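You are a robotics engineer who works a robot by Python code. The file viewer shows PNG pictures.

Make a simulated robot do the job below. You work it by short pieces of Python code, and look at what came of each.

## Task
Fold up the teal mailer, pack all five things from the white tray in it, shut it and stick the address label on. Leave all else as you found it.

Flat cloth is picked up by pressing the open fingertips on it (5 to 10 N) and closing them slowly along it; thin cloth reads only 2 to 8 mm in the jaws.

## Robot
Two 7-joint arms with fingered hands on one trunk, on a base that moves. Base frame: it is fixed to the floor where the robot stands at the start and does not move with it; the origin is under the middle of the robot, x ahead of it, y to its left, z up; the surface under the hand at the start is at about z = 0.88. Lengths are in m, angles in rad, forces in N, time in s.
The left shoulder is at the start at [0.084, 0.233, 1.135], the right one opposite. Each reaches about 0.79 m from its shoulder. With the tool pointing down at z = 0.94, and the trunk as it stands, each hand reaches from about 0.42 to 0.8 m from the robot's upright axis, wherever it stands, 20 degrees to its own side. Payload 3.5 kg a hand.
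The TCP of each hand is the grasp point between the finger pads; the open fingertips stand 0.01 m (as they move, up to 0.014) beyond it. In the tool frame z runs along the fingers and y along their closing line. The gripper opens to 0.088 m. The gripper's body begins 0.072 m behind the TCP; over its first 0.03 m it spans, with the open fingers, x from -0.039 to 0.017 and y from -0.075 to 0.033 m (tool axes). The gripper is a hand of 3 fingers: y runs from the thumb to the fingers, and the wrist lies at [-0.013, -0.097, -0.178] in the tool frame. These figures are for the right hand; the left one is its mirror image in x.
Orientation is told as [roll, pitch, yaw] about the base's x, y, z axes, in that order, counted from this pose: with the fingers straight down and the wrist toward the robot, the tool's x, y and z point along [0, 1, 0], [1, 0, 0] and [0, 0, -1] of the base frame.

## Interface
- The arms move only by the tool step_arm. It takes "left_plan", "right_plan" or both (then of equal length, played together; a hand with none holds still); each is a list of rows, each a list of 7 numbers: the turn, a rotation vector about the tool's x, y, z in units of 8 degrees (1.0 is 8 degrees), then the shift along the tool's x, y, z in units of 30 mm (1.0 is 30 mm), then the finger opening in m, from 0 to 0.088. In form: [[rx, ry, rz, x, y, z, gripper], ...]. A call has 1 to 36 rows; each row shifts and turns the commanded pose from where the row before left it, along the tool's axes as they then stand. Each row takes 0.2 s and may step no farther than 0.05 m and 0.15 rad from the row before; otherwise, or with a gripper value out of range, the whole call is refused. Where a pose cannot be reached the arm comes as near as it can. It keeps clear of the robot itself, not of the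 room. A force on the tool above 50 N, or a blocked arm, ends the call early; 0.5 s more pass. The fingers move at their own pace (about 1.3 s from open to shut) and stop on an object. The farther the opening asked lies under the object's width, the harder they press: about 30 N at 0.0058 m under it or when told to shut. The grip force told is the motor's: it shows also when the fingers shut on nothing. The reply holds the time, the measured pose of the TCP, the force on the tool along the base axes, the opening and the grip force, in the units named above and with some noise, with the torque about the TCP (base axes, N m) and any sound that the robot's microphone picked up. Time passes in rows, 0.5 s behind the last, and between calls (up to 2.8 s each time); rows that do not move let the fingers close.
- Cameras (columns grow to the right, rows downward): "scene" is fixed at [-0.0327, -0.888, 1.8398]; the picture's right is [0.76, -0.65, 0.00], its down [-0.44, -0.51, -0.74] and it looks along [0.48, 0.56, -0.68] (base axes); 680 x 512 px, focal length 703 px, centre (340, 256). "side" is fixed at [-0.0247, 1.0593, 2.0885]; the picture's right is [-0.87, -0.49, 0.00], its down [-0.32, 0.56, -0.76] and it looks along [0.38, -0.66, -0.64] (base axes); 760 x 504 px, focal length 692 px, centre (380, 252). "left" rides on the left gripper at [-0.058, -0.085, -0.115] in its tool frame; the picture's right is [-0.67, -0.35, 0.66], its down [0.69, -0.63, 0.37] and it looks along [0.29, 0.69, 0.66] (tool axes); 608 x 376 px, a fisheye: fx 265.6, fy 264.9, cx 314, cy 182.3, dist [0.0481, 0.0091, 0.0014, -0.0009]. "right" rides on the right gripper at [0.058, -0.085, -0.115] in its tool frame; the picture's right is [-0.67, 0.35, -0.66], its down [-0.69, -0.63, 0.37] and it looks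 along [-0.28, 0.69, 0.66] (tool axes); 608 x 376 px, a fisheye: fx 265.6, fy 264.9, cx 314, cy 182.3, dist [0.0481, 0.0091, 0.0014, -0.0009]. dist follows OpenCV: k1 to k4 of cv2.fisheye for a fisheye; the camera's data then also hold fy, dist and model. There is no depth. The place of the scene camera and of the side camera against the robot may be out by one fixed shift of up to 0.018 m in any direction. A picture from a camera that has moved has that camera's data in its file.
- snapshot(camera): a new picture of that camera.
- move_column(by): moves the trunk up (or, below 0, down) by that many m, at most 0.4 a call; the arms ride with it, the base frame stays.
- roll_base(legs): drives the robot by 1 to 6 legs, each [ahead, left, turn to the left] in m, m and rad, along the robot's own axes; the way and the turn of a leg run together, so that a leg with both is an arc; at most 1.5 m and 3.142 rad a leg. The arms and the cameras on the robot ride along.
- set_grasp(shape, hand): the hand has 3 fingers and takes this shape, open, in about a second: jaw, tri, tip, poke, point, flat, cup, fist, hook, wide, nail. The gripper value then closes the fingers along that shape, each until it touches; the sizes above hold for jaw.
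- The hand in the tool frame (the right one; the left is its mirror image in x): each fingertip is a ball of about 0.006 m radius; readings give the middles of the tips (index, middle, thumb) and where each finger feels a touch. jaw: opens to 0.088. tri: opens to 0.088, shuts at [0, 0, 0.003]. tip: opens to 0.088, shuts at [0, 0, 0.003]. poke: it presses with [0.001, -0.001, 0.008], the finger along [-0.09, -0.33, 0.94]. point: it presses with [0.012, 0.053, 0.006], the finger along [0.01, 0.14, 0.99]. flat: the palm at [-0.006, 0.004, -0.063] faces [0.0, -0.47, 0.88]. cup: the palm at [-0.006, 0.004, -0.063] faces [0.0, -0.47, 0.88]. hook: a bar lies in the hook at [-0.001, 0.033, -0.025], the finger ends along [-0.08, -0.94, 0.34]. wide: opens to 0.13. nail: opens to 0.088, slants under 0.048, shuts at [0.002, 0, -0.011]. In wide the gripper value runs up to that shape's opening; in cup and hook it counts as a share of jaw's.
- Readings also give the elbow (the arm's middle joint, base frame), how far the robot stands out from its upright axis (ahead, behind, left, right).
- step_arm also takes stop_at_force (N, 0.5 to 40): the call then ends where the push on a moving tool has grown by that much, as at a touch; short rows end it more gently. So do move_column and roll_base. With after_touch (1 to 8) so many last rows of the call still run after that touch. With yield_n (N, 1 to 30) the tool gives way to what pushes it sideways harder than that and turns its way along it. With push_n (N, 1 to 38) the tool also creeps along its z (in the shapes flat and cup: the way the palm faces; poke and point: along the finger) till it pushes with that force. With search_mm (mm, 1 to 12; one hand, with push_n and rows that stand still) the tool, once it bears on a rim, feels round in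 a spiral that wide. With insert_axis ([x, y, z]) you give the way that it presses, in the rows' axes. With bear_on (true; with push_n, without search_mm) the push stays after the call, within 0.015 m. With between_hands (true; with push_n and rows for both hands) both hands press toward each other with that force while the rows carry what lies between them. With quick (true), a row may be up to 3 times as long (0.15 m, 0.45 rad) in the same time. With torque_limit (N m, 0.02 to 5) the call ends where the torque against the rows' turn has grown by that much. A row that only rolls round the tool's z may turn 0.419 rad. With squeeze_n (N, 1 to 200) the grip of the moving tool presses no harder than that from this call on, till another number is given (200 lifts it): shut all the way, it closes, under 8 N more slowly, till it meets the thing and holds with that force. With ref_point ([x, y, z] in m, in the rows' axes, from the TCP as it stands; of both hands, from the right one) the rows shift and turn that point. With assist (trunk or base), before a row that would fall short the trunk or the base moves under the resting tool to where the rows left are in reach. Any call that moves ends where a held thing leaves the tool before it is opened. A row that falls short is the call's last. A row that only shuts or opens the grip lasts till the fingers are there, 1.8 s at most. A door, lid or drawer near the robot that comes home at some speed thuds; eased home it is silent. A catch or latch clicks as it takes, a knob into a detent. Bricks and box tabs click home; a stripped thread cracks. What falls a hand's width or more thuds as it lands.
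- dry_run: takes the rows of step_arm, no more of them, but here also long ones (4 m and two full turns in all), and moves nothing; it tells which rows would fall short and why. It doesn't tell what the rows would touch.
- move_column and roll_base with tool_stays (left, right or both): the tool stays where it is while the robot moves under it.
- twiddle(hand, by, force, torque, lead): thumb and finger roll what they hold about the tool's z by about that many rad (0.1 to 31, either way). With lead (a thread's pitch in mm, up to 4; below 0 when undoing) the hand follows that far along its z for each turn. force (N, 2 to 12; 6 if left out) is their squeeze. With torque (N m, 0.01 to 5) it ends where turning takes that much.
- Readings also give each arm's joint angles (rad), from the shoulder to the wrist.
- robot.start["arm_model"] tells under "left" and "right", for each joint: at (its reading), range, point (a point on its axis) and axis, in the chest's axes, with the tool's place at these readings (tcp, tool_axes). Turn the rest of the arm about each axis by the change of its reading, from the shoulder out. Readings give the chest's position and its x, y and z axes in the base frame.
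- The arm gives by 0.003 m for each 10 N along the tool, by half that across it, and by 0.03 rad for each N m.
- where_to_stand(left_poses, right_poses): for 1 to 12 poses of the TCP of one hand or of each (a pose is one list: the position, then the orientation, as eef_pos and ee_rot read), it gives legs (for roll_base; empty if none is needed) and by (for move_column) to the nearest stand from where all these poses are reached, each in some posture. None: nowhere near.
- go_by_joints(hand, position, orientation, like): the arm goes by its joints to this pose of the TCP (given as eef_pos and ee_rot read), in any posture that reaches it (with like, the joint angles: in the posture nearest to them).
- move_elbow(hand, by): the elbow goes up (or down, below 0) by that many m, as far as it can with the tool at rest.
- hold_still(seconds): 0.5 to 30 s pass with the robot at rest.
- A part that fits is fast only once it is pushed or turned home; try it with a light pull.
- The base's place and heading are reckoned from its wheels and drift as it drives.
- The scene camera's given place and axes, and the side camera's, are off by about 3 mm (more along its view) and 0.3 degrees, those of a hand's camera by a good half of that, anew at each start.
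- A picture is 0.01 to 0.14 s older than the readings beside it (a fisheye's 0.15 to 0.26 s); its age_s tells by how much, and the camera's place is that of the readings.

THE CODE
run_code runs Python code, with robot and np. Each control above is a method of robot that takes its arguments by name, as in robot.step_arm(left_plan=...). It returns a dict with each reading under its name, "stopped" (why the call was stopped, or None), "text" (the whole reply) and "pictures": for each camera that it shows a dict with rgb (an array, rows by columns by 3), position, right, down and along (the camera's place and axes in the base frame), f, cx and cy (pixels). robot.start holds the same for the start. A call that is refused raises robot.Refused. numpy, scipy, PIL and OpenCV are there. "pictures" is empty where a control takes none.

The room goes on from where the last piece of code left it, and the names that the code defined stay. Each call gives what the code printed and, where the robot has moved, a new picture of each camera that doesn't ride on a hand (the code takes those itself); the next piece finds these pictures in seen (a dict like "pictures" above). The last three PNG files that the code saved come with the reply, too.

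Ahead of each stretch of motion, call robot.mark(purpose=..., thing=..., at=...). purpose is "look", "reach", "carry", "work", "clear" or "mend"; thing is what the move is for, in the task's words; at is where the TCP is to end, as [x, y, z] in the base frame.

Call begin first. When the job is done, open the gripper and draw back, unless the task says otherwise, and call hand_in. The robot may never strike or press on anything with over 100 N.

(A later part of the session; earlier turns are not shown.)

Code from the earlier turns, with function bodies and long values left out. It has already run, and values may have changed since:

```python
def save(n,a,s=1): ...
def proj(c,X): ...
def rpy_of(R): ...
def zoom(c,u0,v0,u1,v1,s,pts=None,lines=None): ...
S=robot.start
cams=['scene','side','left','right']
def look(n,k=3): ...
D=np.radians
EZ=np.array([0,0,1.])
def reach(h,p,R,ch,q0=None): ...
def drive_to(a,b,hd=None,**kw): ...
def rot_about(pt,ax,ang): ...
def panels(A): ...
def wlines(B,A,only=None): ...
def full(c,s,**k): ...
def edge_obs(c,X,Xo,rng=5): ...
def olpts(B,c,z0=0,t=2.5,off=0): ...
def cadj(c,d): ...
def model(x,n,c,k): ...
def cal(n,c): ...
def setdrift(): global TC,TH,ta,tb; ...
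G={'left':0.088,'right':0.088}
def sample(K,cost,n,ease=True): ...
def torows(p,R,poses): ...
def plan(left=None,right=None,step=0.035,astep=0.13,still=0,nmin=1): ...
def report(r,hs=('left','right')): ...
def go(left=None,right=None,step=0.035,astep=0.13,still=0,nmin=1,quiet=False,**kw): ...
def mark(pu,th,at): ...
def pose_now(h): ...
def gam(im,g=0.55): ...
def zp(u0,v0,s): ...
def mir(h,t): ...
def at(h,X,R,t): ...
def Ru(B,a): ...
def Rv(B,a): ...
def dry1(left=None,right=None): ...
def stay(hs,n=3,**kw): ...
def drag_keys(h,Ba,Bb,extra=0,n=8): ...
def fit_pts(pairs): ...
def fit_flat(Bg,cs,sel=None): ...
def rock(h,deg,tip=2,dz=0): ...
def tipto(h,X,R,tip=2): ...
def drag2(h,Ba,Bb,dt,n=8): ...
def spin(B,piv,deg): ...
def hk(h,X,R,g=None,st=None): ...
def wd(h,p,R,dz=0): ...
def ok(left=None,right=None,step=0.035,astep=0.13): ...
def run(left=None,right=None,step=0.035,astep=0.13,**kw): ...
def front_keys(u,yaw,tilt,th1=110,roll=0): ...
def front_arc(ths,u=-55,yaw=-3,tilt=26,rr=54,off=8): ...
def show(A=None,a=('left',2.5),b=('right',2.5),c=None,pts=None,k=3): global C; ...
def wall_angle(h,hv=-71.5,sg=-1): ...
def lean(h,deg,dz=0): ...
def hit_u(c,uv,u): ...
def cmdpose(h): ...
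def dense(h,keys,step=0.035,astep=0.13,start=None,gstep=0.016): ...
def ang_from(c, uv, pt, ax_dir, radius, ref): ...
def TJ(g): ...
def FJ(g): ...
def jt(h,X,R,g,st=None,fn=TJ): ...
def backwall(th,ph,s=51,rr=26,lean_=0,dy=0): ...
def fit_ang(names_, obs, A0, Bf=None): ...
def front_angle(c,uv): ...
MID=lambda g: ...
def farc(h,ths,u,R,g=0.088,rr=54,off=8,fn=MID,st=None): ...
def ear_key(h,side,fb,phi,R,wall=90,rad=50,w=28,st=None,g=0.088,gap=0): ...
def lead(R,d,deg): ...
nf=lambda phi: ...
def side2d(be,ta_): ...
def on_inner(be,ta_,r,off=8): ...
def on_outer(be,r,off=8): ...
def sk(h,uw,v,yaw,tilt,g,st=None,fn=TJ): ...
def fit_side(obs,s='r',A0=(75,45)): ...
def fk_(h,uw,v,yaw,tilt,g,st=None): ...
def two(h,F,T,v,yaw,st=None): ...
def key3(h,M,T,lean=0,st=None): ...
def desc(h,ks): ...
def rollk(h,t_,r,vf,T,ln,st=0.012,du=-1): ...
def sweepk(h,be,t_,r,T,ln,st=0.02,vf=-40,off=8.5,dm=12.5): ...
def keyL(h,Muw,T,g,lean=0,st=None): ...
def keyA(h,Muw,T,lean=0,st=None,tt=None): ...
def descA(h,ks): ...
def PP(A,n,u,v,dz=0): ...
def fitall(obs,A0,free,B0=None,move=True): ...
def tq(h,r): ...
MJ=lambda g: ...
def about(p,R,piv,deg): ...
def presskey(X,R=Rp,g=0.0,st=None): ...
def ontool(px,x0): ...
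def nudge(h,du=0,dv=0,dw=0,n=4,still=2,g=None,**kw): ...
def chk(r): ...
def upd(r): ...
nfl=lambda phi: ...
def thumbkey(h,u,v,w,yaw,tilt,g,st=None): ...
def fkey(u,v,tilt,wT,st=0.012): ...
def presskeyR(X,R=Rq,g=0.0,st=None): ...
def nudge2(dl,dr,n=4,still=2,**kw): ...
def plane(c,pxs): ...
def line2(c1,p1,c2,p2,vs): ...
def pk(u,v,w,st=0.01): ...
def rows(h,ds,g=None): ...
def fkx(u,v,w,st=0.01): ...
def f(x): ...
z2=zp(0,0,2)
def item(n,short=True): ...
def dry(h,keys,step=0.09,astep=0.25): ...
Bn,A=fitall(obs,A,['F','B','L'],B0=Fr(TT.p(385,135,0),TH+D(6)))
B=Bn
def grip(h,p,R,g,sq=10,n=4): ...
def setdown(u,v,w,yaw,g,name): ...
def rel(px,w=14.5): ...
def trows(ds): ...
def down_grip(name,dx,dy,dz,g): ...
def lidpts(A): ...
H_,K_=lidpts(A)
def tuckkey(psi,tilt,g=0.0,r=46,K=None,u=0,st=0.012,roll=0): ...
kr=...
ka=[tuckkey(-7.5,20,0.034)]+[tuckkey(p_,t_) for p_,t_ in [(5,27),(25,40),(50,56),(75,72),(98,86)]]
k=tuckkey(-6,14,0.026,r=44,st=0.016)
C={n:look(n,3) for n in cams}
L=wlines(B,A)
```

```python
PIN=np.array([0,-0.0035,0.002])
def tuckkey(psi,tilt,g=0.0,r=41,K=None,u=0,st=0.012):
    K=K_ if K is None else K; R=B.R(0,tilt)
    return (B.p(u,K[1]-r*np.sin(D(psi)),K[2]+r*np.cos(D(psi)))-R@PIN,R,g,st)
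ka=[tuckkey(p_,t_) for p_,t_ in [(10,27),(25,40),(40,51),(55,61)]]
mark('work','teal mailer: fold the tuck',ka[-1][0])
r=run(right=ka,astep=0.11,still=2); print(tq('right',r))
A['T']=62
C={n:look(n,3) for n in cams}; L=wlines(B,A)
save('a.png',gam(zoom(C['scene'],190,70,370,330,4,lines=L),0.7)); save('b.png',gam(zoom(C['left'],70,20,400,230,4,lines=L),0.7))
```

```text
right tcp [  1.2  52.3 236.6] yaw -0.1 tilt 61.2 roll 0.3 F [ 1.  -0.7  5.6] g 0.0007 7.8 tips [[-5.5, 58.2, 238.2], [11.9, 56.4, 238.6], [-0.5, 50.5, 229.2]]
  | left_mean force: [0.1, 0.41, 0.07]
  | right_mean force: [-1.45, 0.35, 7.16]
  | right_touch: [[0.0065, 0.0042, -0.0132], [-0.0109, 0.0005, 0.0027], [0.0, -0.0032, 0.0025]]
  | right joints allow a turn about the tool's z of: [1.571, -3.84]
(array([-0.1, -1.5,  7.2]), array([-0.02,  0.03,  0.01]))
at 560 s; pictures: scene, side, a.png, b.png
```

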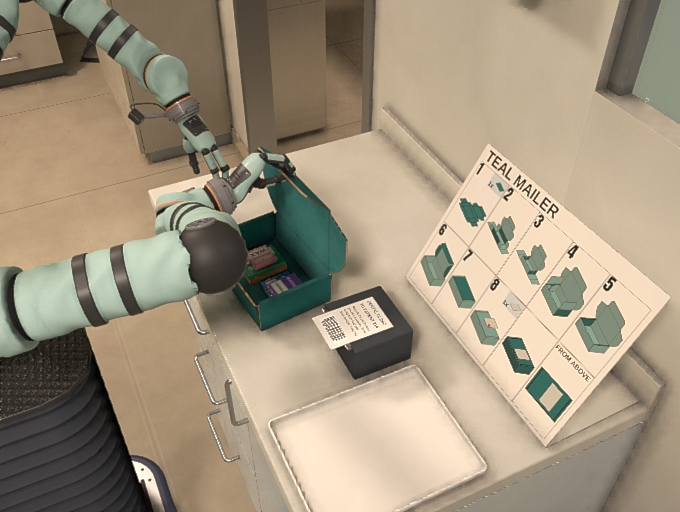

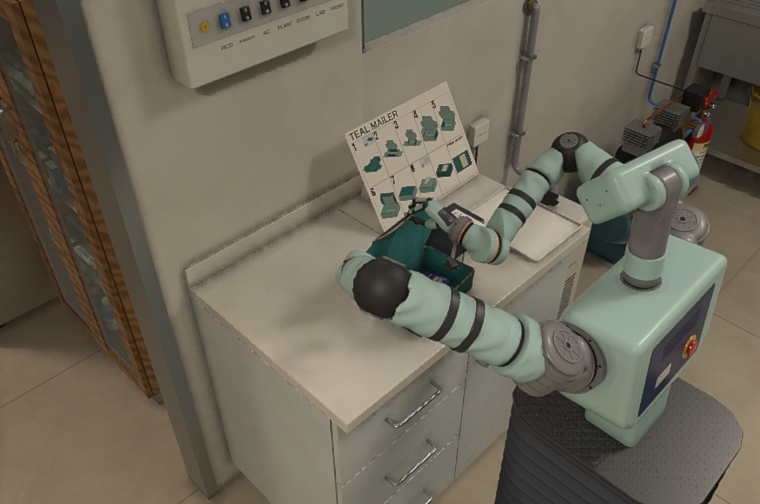

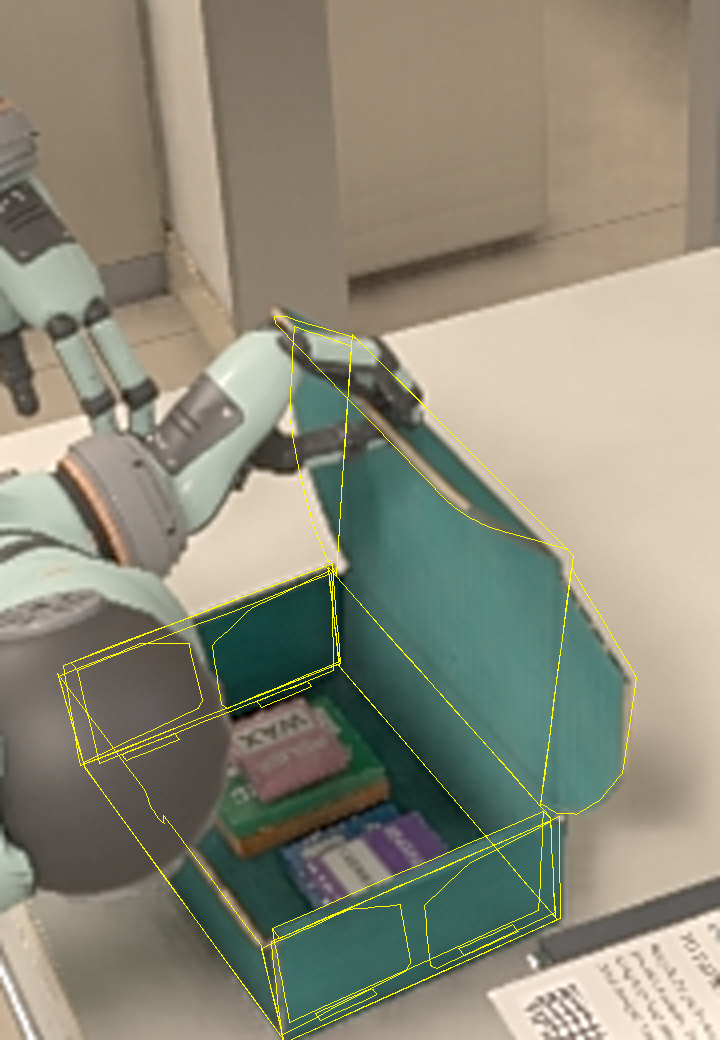

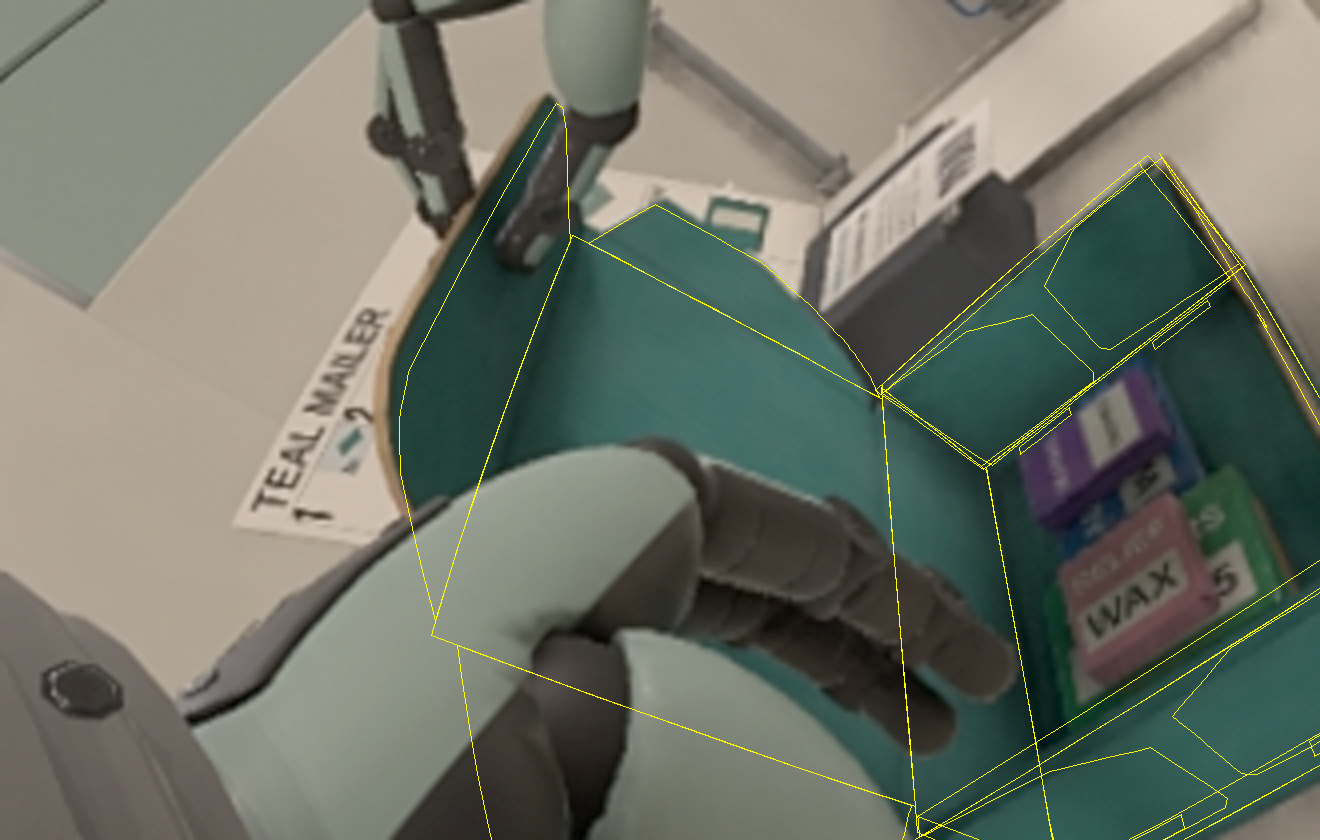

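```python
ka=[tuckkey(p_,t_) for p_,t_ in [(70,70),(86,79),(102,87)]]
mark('work','teal mailer: fold the tuck',ka[-1][0])
r=run(right=ka,astep=0.10,still=2); print(tq('right',r))
A['T']=103
C={n:look(n,3) for n in cams}; L=wlines(B,A)
save('a.png',gam(zoom(C['scene'],190,70,370,330,4,lines=L),0.7)); save('b.png',gam(zoom(C['left'],70,0,400,230,4,lines=L),0.7))
```

```text
right tcp [ -0.5  45.4 202.5] yaw 2.9 tilt 86.9 roll -3.0 F [ 1.6 -1.7  4.5] g 0.0 7.6 tips [[-6.4, 49.1, 204.5], [8.3, 48.7, 205.1], [-0.1, 46.9, 192.4]]
  | left_mean force: [-0.15, -0.13, -0.04]
  | right_mean force: [-0.8, -1.79, 5.26]
  | right_touch: [[0.0054, -0.0009, 0.004], [-0.009, -0.001, 0.0024], [-0.0002, -0.0052, 0.0015]]
  | right joints allow a turn about the tool's z of: [1.222, -2.793]
(array([ 1.9, -0.5,  5.3]), array([ 0.04,  0.07, -0.02]))
at 562 s; pictures: scene, side, a.png, b.png
```

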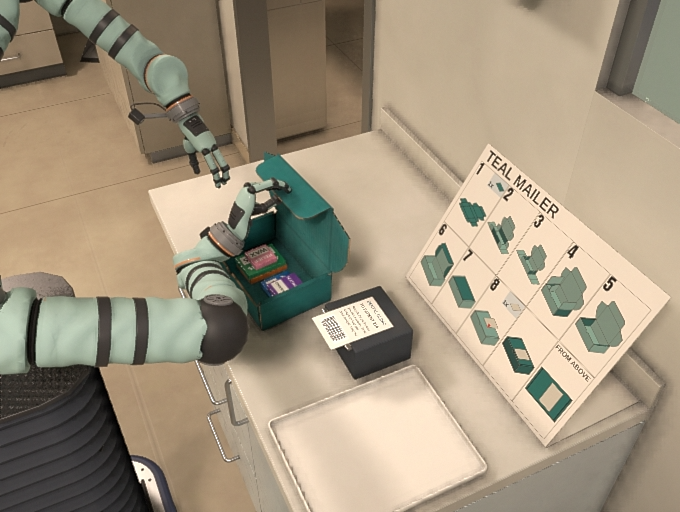

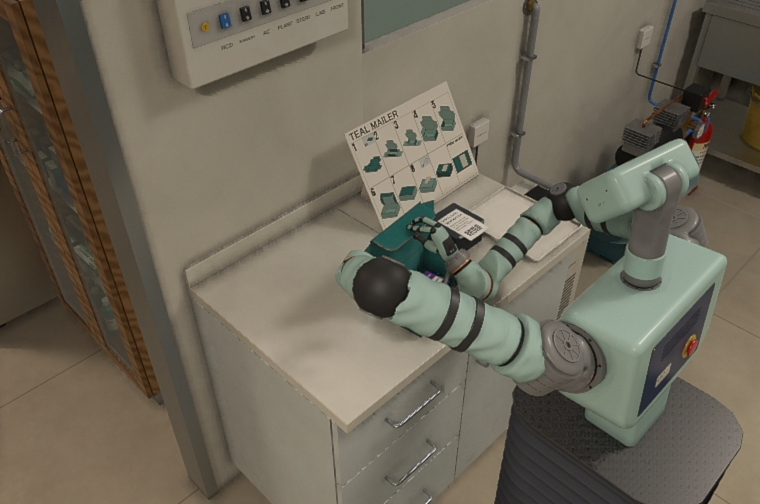

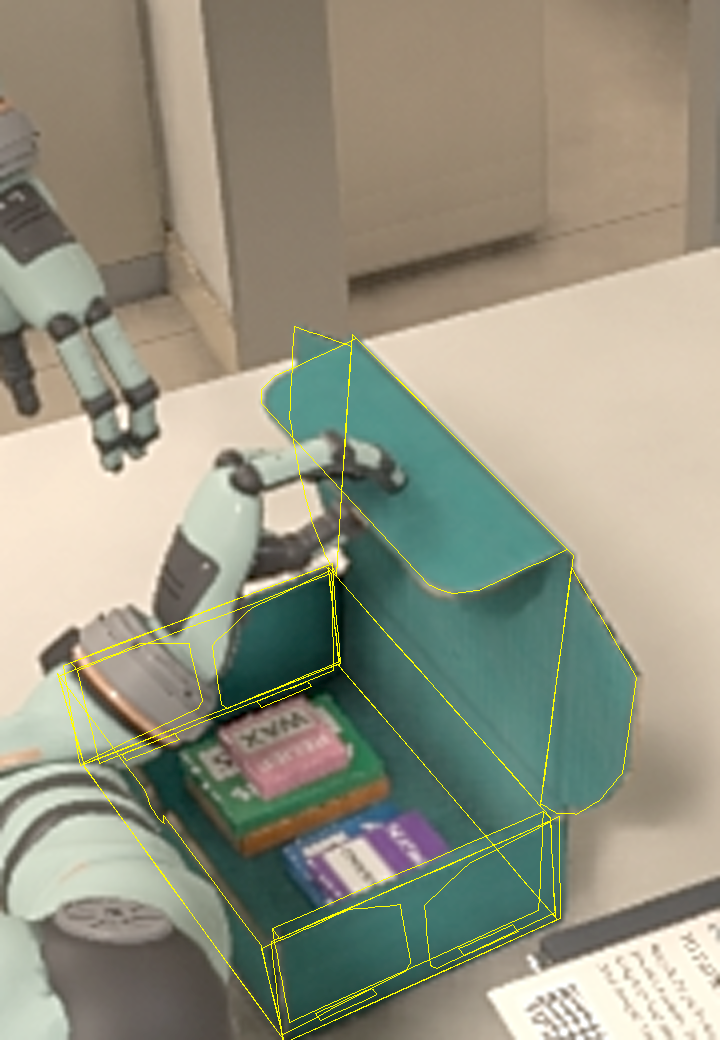

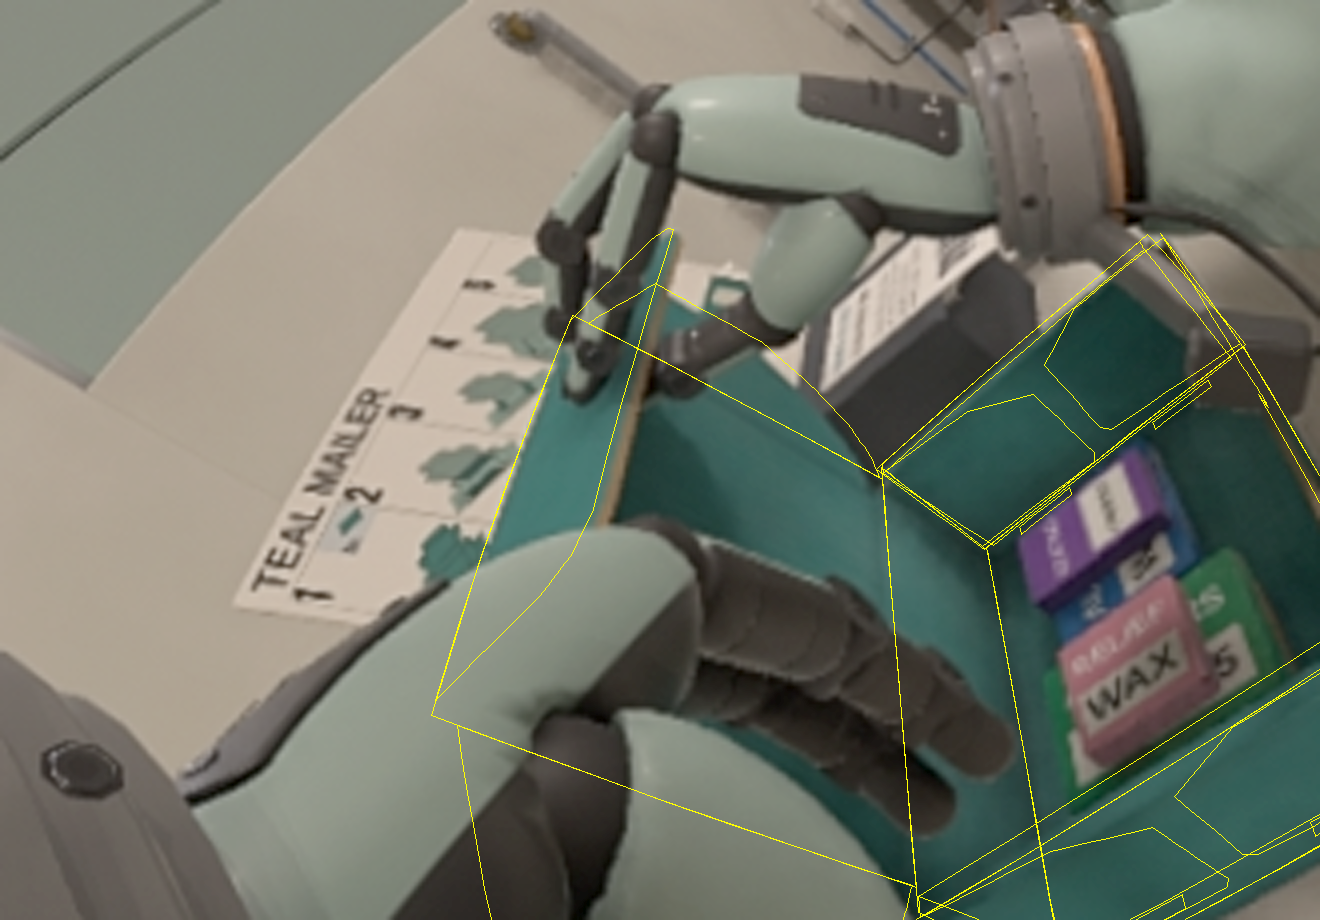

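```python
TIPF=np.array([0,0.082,-0.016]); fT=np.array([0,np.cos(D(37)),np.sin(D(37))]); nT=np.array([0,-np.sin(D(37)),np.cos(D(37))])
def flatR(h,tau,pit):
    s=1 if h=='right' else -1; M=np.stack([B.u,B.v,EZ],1)
    fh=np.array([-s*np.sin(D(tau)),np.cos(D(tau)),0]); n=np.array([-s*np.cos(D(tau)),-np.sin(D(tau)),0]); f=np.cos(D(pit))*fh-np.sin(D(pit))*EZ
    return M@np.stack([np.cross(f,n),f,n],1)@np.stack([np.cross(fT,nT),fT,nT],1).T
HV=[70.,69.]
def flappt(h,th,phi,r,s_,off=0):
    s=1 if h=='right' else -1; el=np.array([-np.cos(D(phi)),np.sin(D(phi))]); nl=np.array([-np.sin(D(phi)),-np.cos(D(phi))])
    vw=np.array(HV)+s_*el+(r*np.sin(D(th))-off*np.cos(D(th)))*nl
    return B.p(s*(97.5+r*np.cos(D(th))+off*np.sin(D(th))),*vw)
def edgekey(h,th,phi,tau,pit=25,d=22,gap=0,s_=92,st=0.012):
    R=flatR(h,tau,pit); return (flappt(h,th,phi,55.5,s_)-R@(TIPF-d/1000*fT+(0.007+gap/1000)*nT),R,0.088,st)
def tipkey(h,th,phi,tau,pit=25,r=33,s_=92,st=0.012):
    R=flatR(h,tau,pit); return (flappt(h,th,phi,r,s_,7.5)-R@TIPF,R,0.088,st)
def prekey(h,tau=42,pit=25):
    s=1 if h=='right' else -1; R=flatR(h,tau,pit); return (B.p(s*200,70,162)-R@TIPF,R,0.04)
kr=[tuckkey(84,76,0.008),tuckkey(64,64,0.028),(B.p(5,12,250),B.R(0,58),0.036,0.025),(B.p(100,-25,235),B.R(5,30,30),0.04),prekey('right')]
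kl=[prekey('left')]
print([B.inv(k[0]).round(0) for k in kr],B.inv(kl[0][0]),np.degrees(rpy_of(kr[-1][1])),np.degrees(B.hd))
def seq(h): return [edgekey(h,0,97,42,gap=8),edgekey(h,12,84,38),edgekey(h,28,84,24),edgekey(h,70,84,16),tipkey(h,97,84,16),tipkey(h,97,55,16,r=28,s_=100),tipkey(h,97,32,16,r=26,s_=104)]
def nost(ks): return [k[:3] for k in ks]
print(dry('right',nost(kr+seq('right')),0.06,0.2)); print(dry('left',nost(kl+seq('left')),0.06,0.2))
for h in ('right','left'): print([B.inv(k[0]+k[1]@mir(h,[-0.013,-0.097,-0.178])).round(0).tolist() for k in seq(h)],[round(float(wd(h,*k[:2])),2) for k in seq(h)])
```

```text
[array([ -0.,  46., 215.]), array([ -0.,  51., 229.]), array([  5.,  12., 250.]), array([100., -25., 235.]), array([188.,  -9., 186.])] [-187.7057   -9.1932  185.6071] [74.3242 19.7257 -7.1301] -9.388109535853921
every row is in reach
every row is in reach
[[316.0, -45.0, 241.0], [300.0, -94.0, 240.0], [255.0, -140.0, 238.0], [200.0, -179.0, 236.0], [183.0, -182.0, 247.0], [184.0, -220.0, 224.0], [184.0, -241.0, 191.0]] [0.47, 0.42, 0.36, 0.32, 0.31, 0.28, 0.28]
[[-316.0, -45.0, 241.0], [-300.0, -94.0, 240.0], [-255.0, -140.0, 238.0], [-200.0, -179.0, 236.0], [-183.0, -182.0, 247.0], [-184.0, -220.0, 224.0], [-184.0, -241.0, 191.0]] [0.4, 0.35, 0.31, 0.28, 0.28, 0.26, 0.26]
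at 562 s; pictures: scene, side
```

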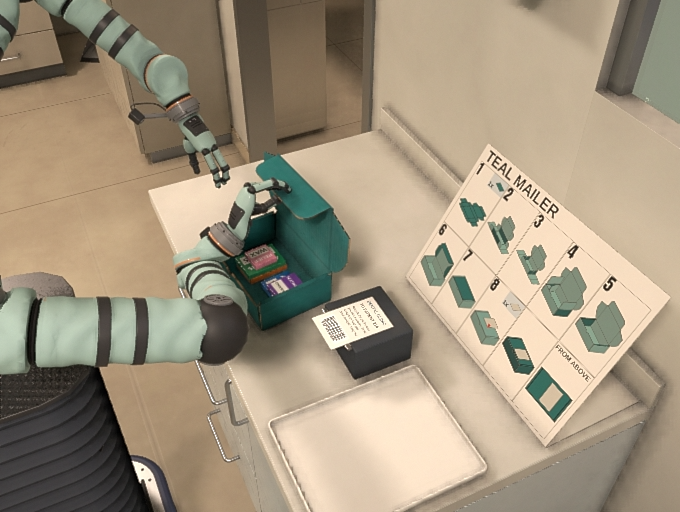

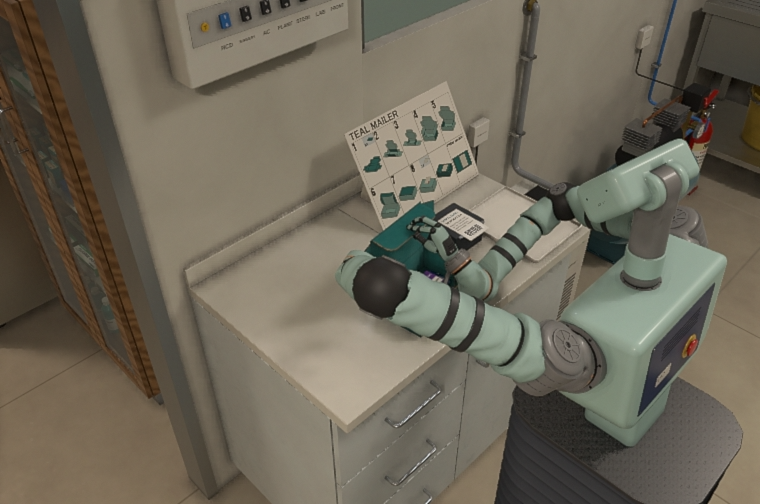

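```python
mark('clear','teal mailer: tuck',kr[2][0])
r=run(right=kr[:3],astep=0.13,squeeze_n=200)
if r['stopped']: r=run(right=kr[1:3],astep=0.13)
mark('reach','teal mailer: side flaps of the lid',kr[-1][0])
r=run(right=kr[3:],left=kl,astep=0.14)
for h in ('right','left'):
    r=upd(robot.set_grasp(shape='flat',hand=h)); G[h]=0.088
report(r); print(S['right_fingertips'],S['left_fingertips'])
A['T']=60
C={n:look(n,4) for n in cams}; L=wlines(B,A)
save('a.png',gam(full(C['right'],2,lines=L),0.7)); save('b.png',gam(full(C['left'],2,lines=L),0.7)); save('c.png',gam(zoom(C['scene'],190,110,400,330,5,lines=L),0.7))
```

```text
right tcp [  5.5  15.1 248.9] yaw 0.2 tilt 58.0 roll -0.1 F [-0.8  0.4  0. ] g 0.0358 0.1 tips [[0.9, 30.1, 266.8], [14.0, 29.5, 266.4], [6.4, 2.9, 226.2]]
  | right joints allow a turn about the tool's z of: [1.396, -3.491]
left tcp [-184.7  -10.4  187.6] yaw -2.2 tilt -20.0 roll -74.0 F [-0.3 -0.6 -0.7] g 0.0403 0.1 tips [[-180.2, 15.1, 182.6], [-183.2, 10.9, 169.8], [-184.3, -36.0, 196.8]]
right tcp [187.7 -12.2 186.1] yaw 2.2 tilt -19.8 roll 74.3 F [ 0.7  0.8 -0.3] g 0.0398 0.1 tips [[182.8, 13.7, 181.3], [187.0, 9.7, 168.5], [187.3, -36.8, 193.7]]
  | left joints allow a turn about the tool's z of: [6.283, -0.349]
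  | right joints allow a turn about the tool's z of: [0.349, -1.92]
left tcp [-184.7  -10.4  187.7] yaw -2.2 tilt -19.9 roll -74.1 F [-0.6 -0.1 -0.5] g 0.0806 0.1 tips [[-196.0, 69.0, 173.9], [-197.1, 69.3, 153.1], [-207.1, 48.1, 219.4]]
right tcp [187.7 -12.3 186.1] yaw 2.2 tilt -19.8 roll 74.3 F [-0.  -0.5  0.5] g 0.0805 0.1 tips [[202.4, 69.6, 172.2], [201.8, 70.8, 152.4], [214.0, 48.2, 211.7]]
[[0.0091, 0.0812, -0.021], [-0.0083, 0.089, -0.0155], [0.0348, 0.0473, -0.0394]] [[-0.0095, 0.0789, -0.0176], [0.0095, 0.0863, -0.0133], [-0.0408, 0.0434, -0.0372]]
at 569 s; pictures: scene, side, a.png, b.png, c.png
```

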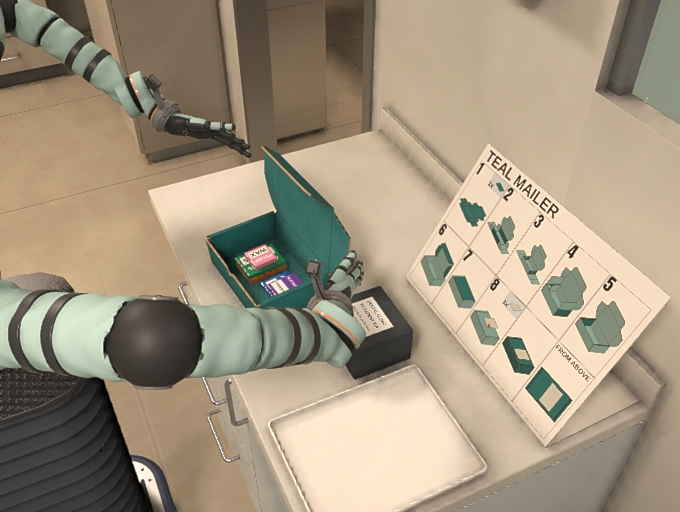

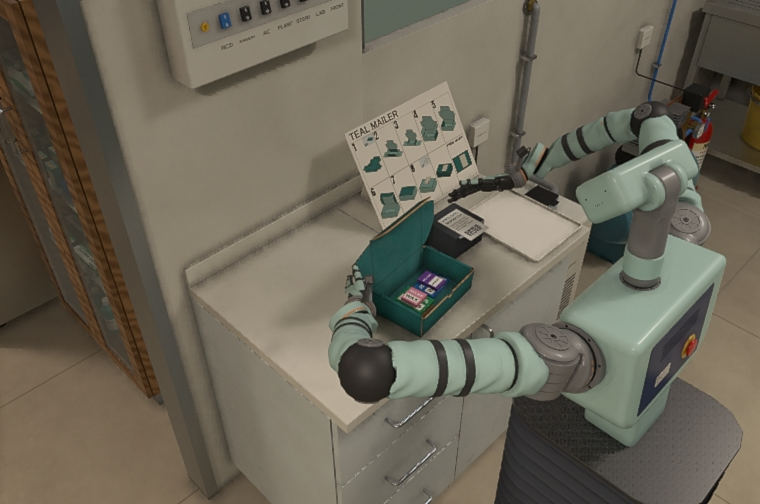

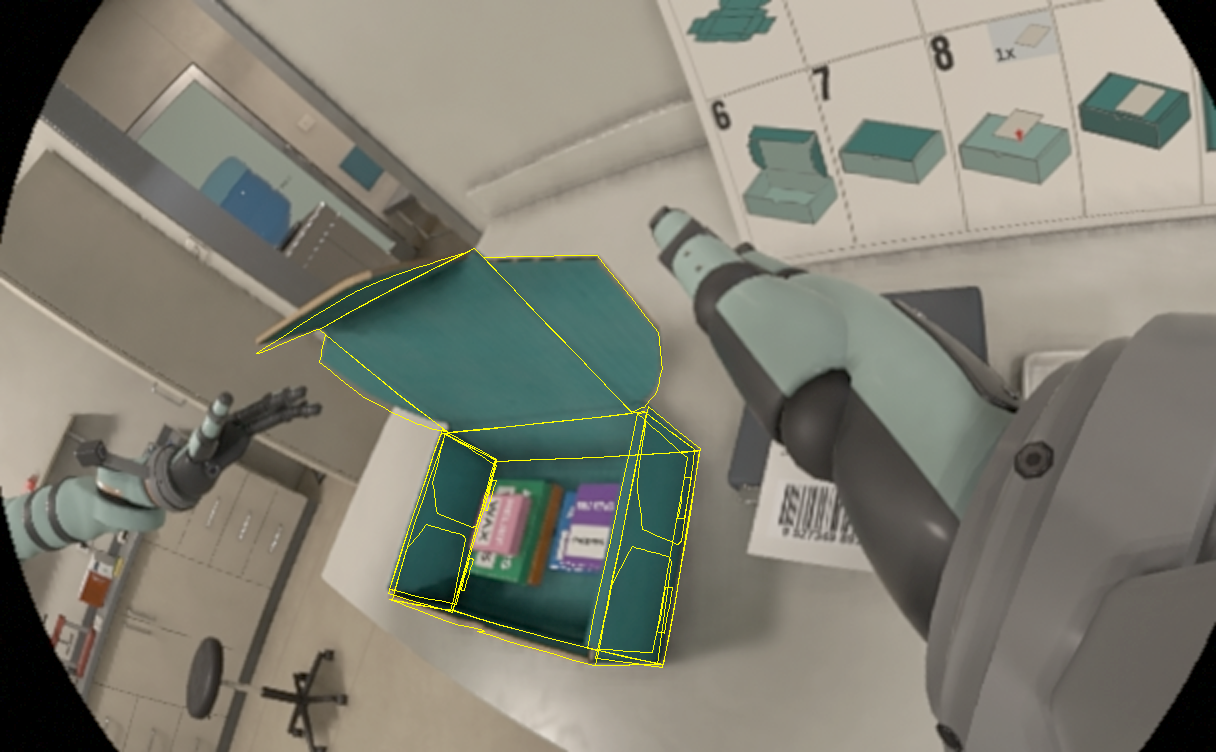

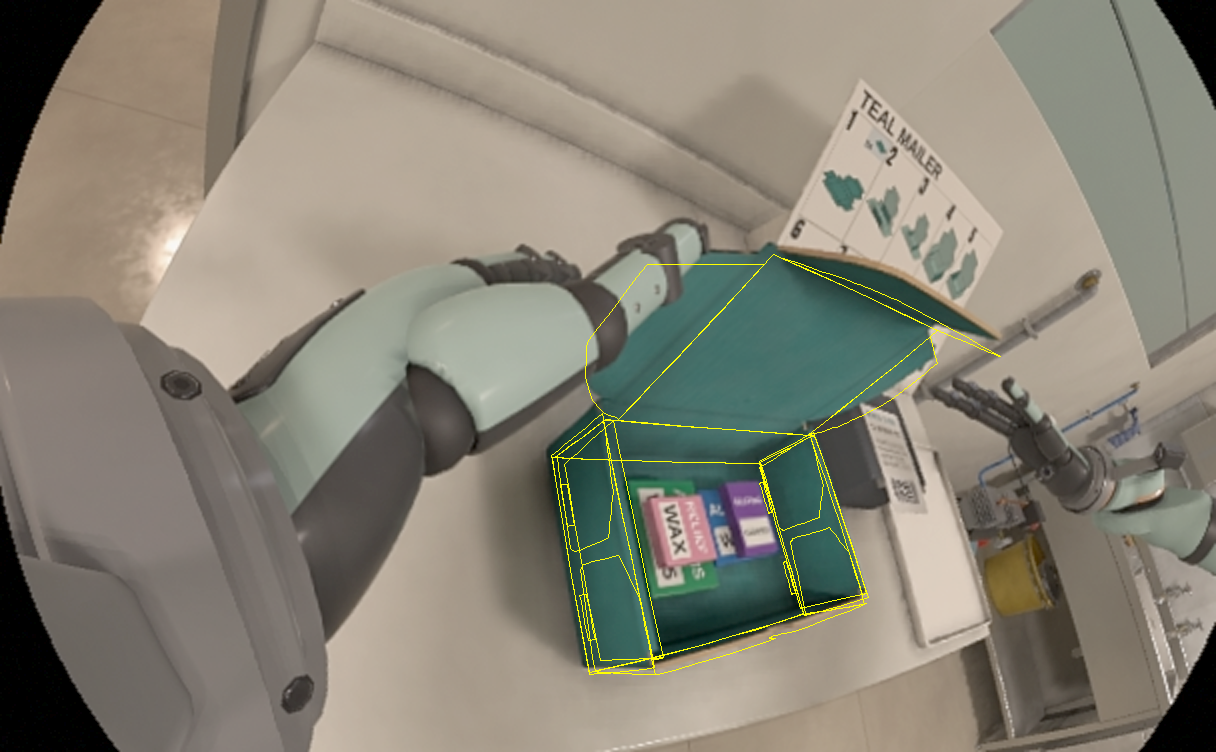

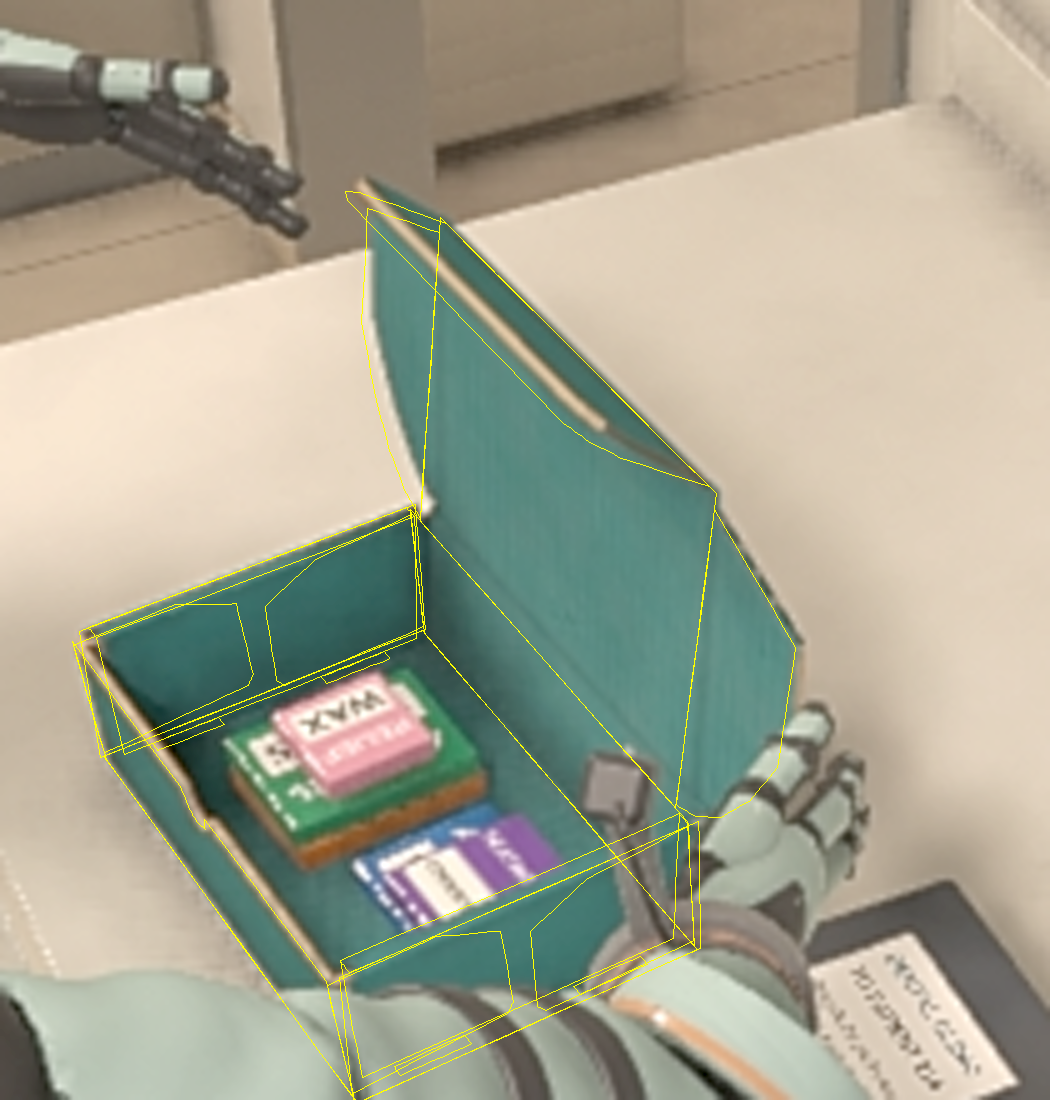

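```python
zc=zp(190,110,5)
obs=[(C['right'],z2(600,257),('flr',153,250,-1.5)),(C['right'],z2(474,248),('L',97.5,276.5,-1.5)),(C['right'],z2(663,666),('floor',109,-73,-3)),(C['right'],z2(389,594),('F',-106,-136,-1.5)),(C['right'],z2(697,450),('floor',109,73,-3)),(C['right'],z2(321,360),('fll',-153,198,-1.5)),
(C['left'],z2(770,243),('L',-97.5,276.5,-1.5)),(C['left'],z2(587,670),('floor',-109,-73,-3)),(C['left'],z2(549,447),('floor',-109,73,-3)),(C['left'],z2(866,592),('F',106,-136,-1.5)),
(C['scene'],zc(803,640),('flr',153,250,-1.5)),(C['scene'],zc(718,490),('L',97.5,276.5,-1.5)),(C['scene'],zc(82,648),('F',-106,-136,-1.5)),(C['scene'],zc(331,985),('F',106,-136,-1.5)),(C['scene'],zc(430,503),('B',-97.5,137.5,0))]
Bn,A2=fitall(obs,A,['F','B','L']); print(PP(A2,'B',0,137.5),PP(A2,'L',0,276.5))
B=Bn; A=A2; A['T']=52; HV=list(PP(A,'B',0,137.5)[1:]); ph0=180-A['B']-A['L']; print(HV,ph0)
TIPF=np.array([0,0.084,-0.017])
def both(fn,lst,**kw):
    return run(left=[fn[i]('left',*a_[0],**a_[1]) for i,a_ in enumerate(lst)],right=[fn[i]('right',*a_[0],**a_[1]) for i,a_ in enumerate(lst)],**kw)
def K2(*specs):
    return {h:[f(h,*a_,**k_) for f,a_,k_ in specs] for h in ('left','right')}
ks=K2((edgekey,(0,ph0+3,42),dict(gap=14,st=0.025)),(edgekey,(0,ph0,42),dict(gap=0,st=0.01)),(edgekey,(12,85,38),{}),(edgekey,(28,85,25),{}))
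mark('work','teal mailer: fold the lid flaps in',ks['right'][-1][0])
r=run(**ks,astep=0.08,still=2); print(tq('left',r),tq('right',r))
A.update(L=180-A['B']-85,flr=28,fll=28)
show(A,a=('right',2.0),b=('left',2.0),c=('scene',190,110,400,330,5))
```

```text
shift [-2.1  2.5 -0.5] {'F': np.float64(88.3), 'B': np.float64(86.3), 'L': np.float64(-0.6)} res [[-2.5, -3.3], [-0.5, -1.3], [0.0, -1.0], [0.3, -1.1], [2.2, -1.0], [23.3, 14.8], [-0.1, 2.1], [-3.3, -0.1], [-1.7, 2.4], [-1.5, 3.7], [-0.7, 0.1], [-0.0, -0.3], [0.0, -3.3], [0.1, -2.6], [1.9, 1.6]]
[ 0.     75.7548 68.8627] [  0.      86.1697 207.472 ]
[np.float64(75.75483982456116), np.float64(68.86270825032425)] 94.29704510323414
left tcp [-107.9  -10.8  173.6] yaw 14.8 tilt -19.7 roll -74.3 F [-0.3  0.8  0.6] g 0.0806 0.1 tips [[-145.5, 62.5, 160.6], [-145.8, 64.0, 139.2], [-150.1, 39.0, 197.7]]
right tcp [107.7  -9.  174.3] yaw -14.7 tilt -19.8 roll 74.4 F [0.9 1.1 0.2] g 0.0805 0.1 tips [[144.4, 64.5, 161.0], [145.2, 66.4, 140.6], [150.5, 41.2, 199.8]]
  | left_mean force: [0.38, 0.43, 0.11]
  | right_mean force: [0.12, -0.77, 0.38]
  | right_touch: [[0.0103, 0.065, -0.0293], -, -]
  | left joints allow a turn about the tool's z of: [6.283, -1.745]
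  | right joints allow a turn about the tool's z of: [1.745, -6.283]
(array([-0.5,  0.3,  0.1]), array([ 0.  ,  0.04, -0.01])) (array([0.7, 0.3, 0.4]), array([ 0.01,  0.  , -0.04]))
at 572 s; pictures: scene, side, a.png, b.png, c.png
```

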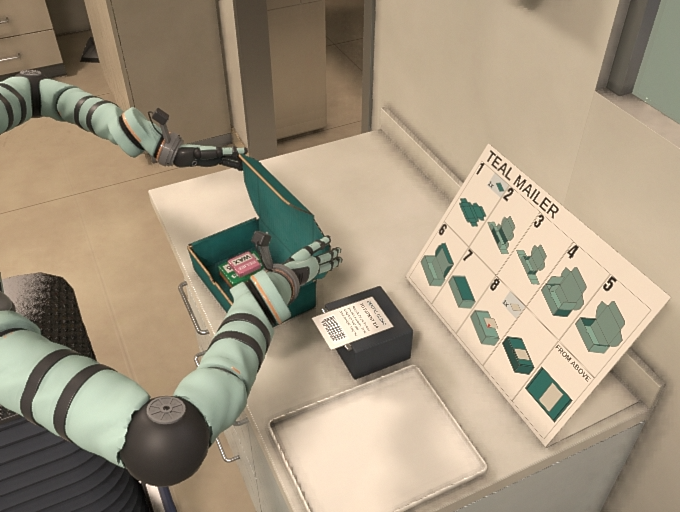

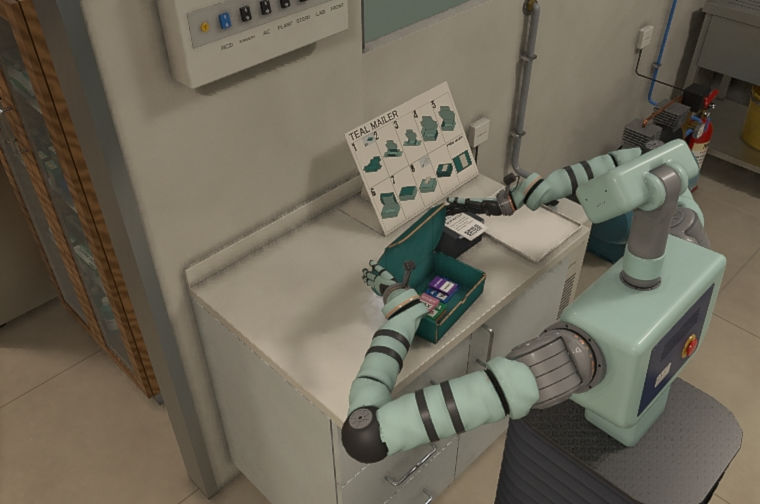

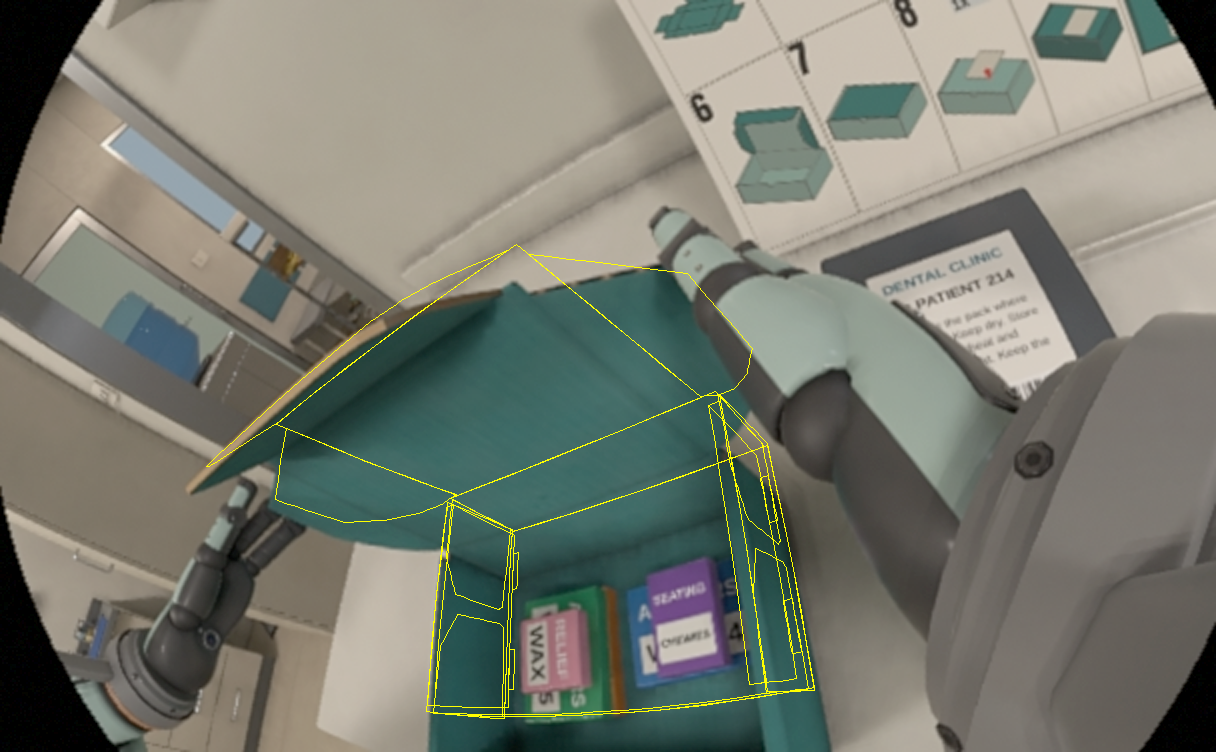

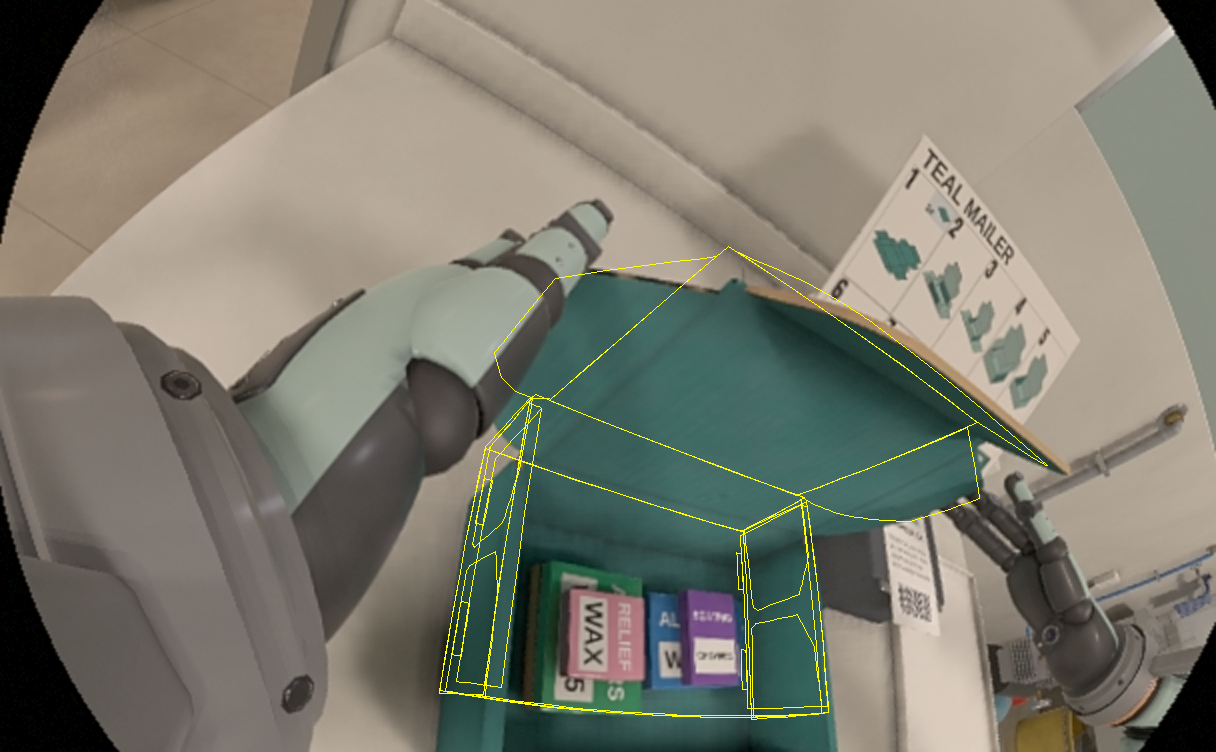

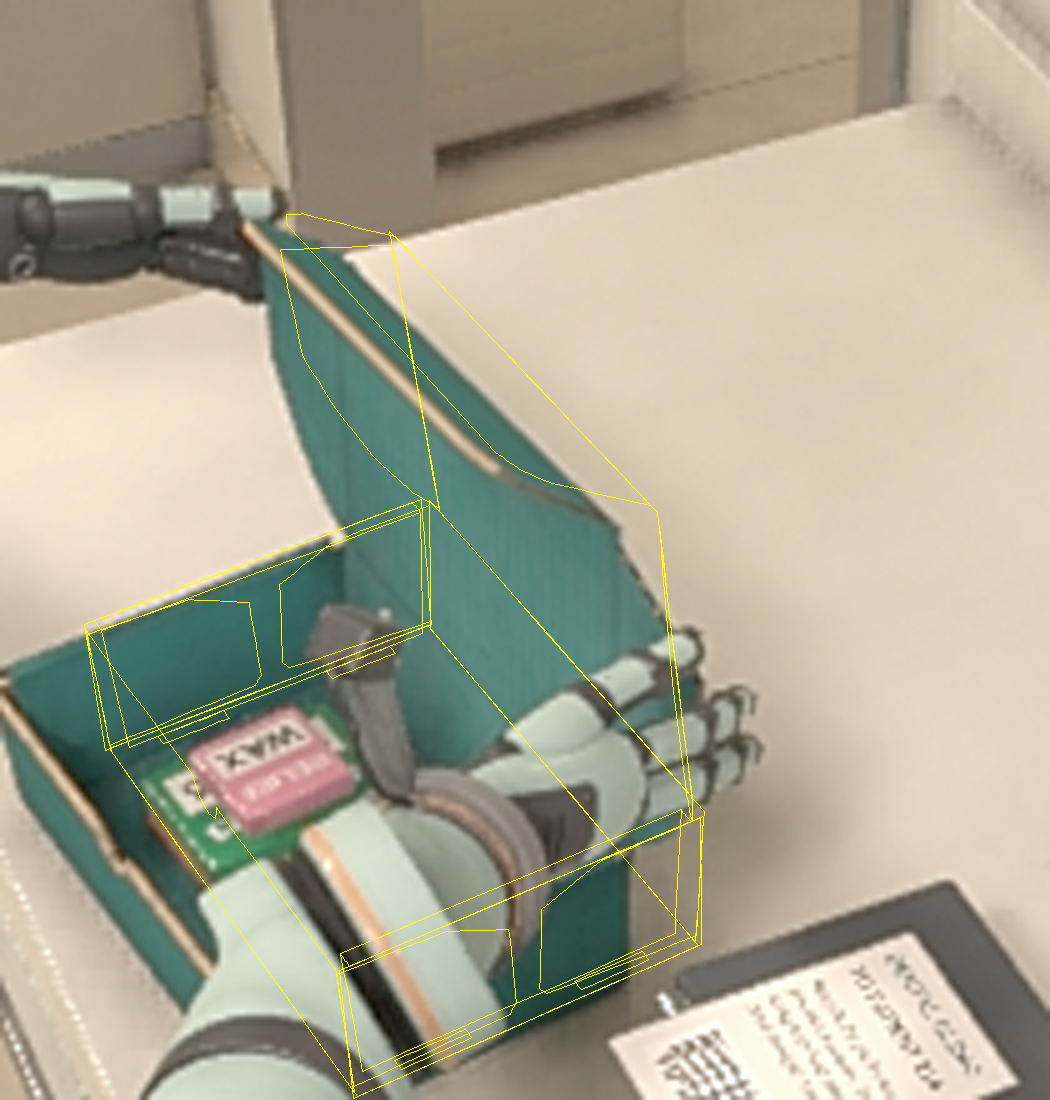

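```python
import inspect, linecache
show(None,a=('scene',2),b=('side',2),c=('right',2))
for n in ('scene','side'):
    print(n, proj(C[n],B.p(0,-35,70)))
```

```text
scene [249.2615 259.3547]
side [433.9774 285.5057]
at 572 s; pictures: a.png, b.png, c.png
```

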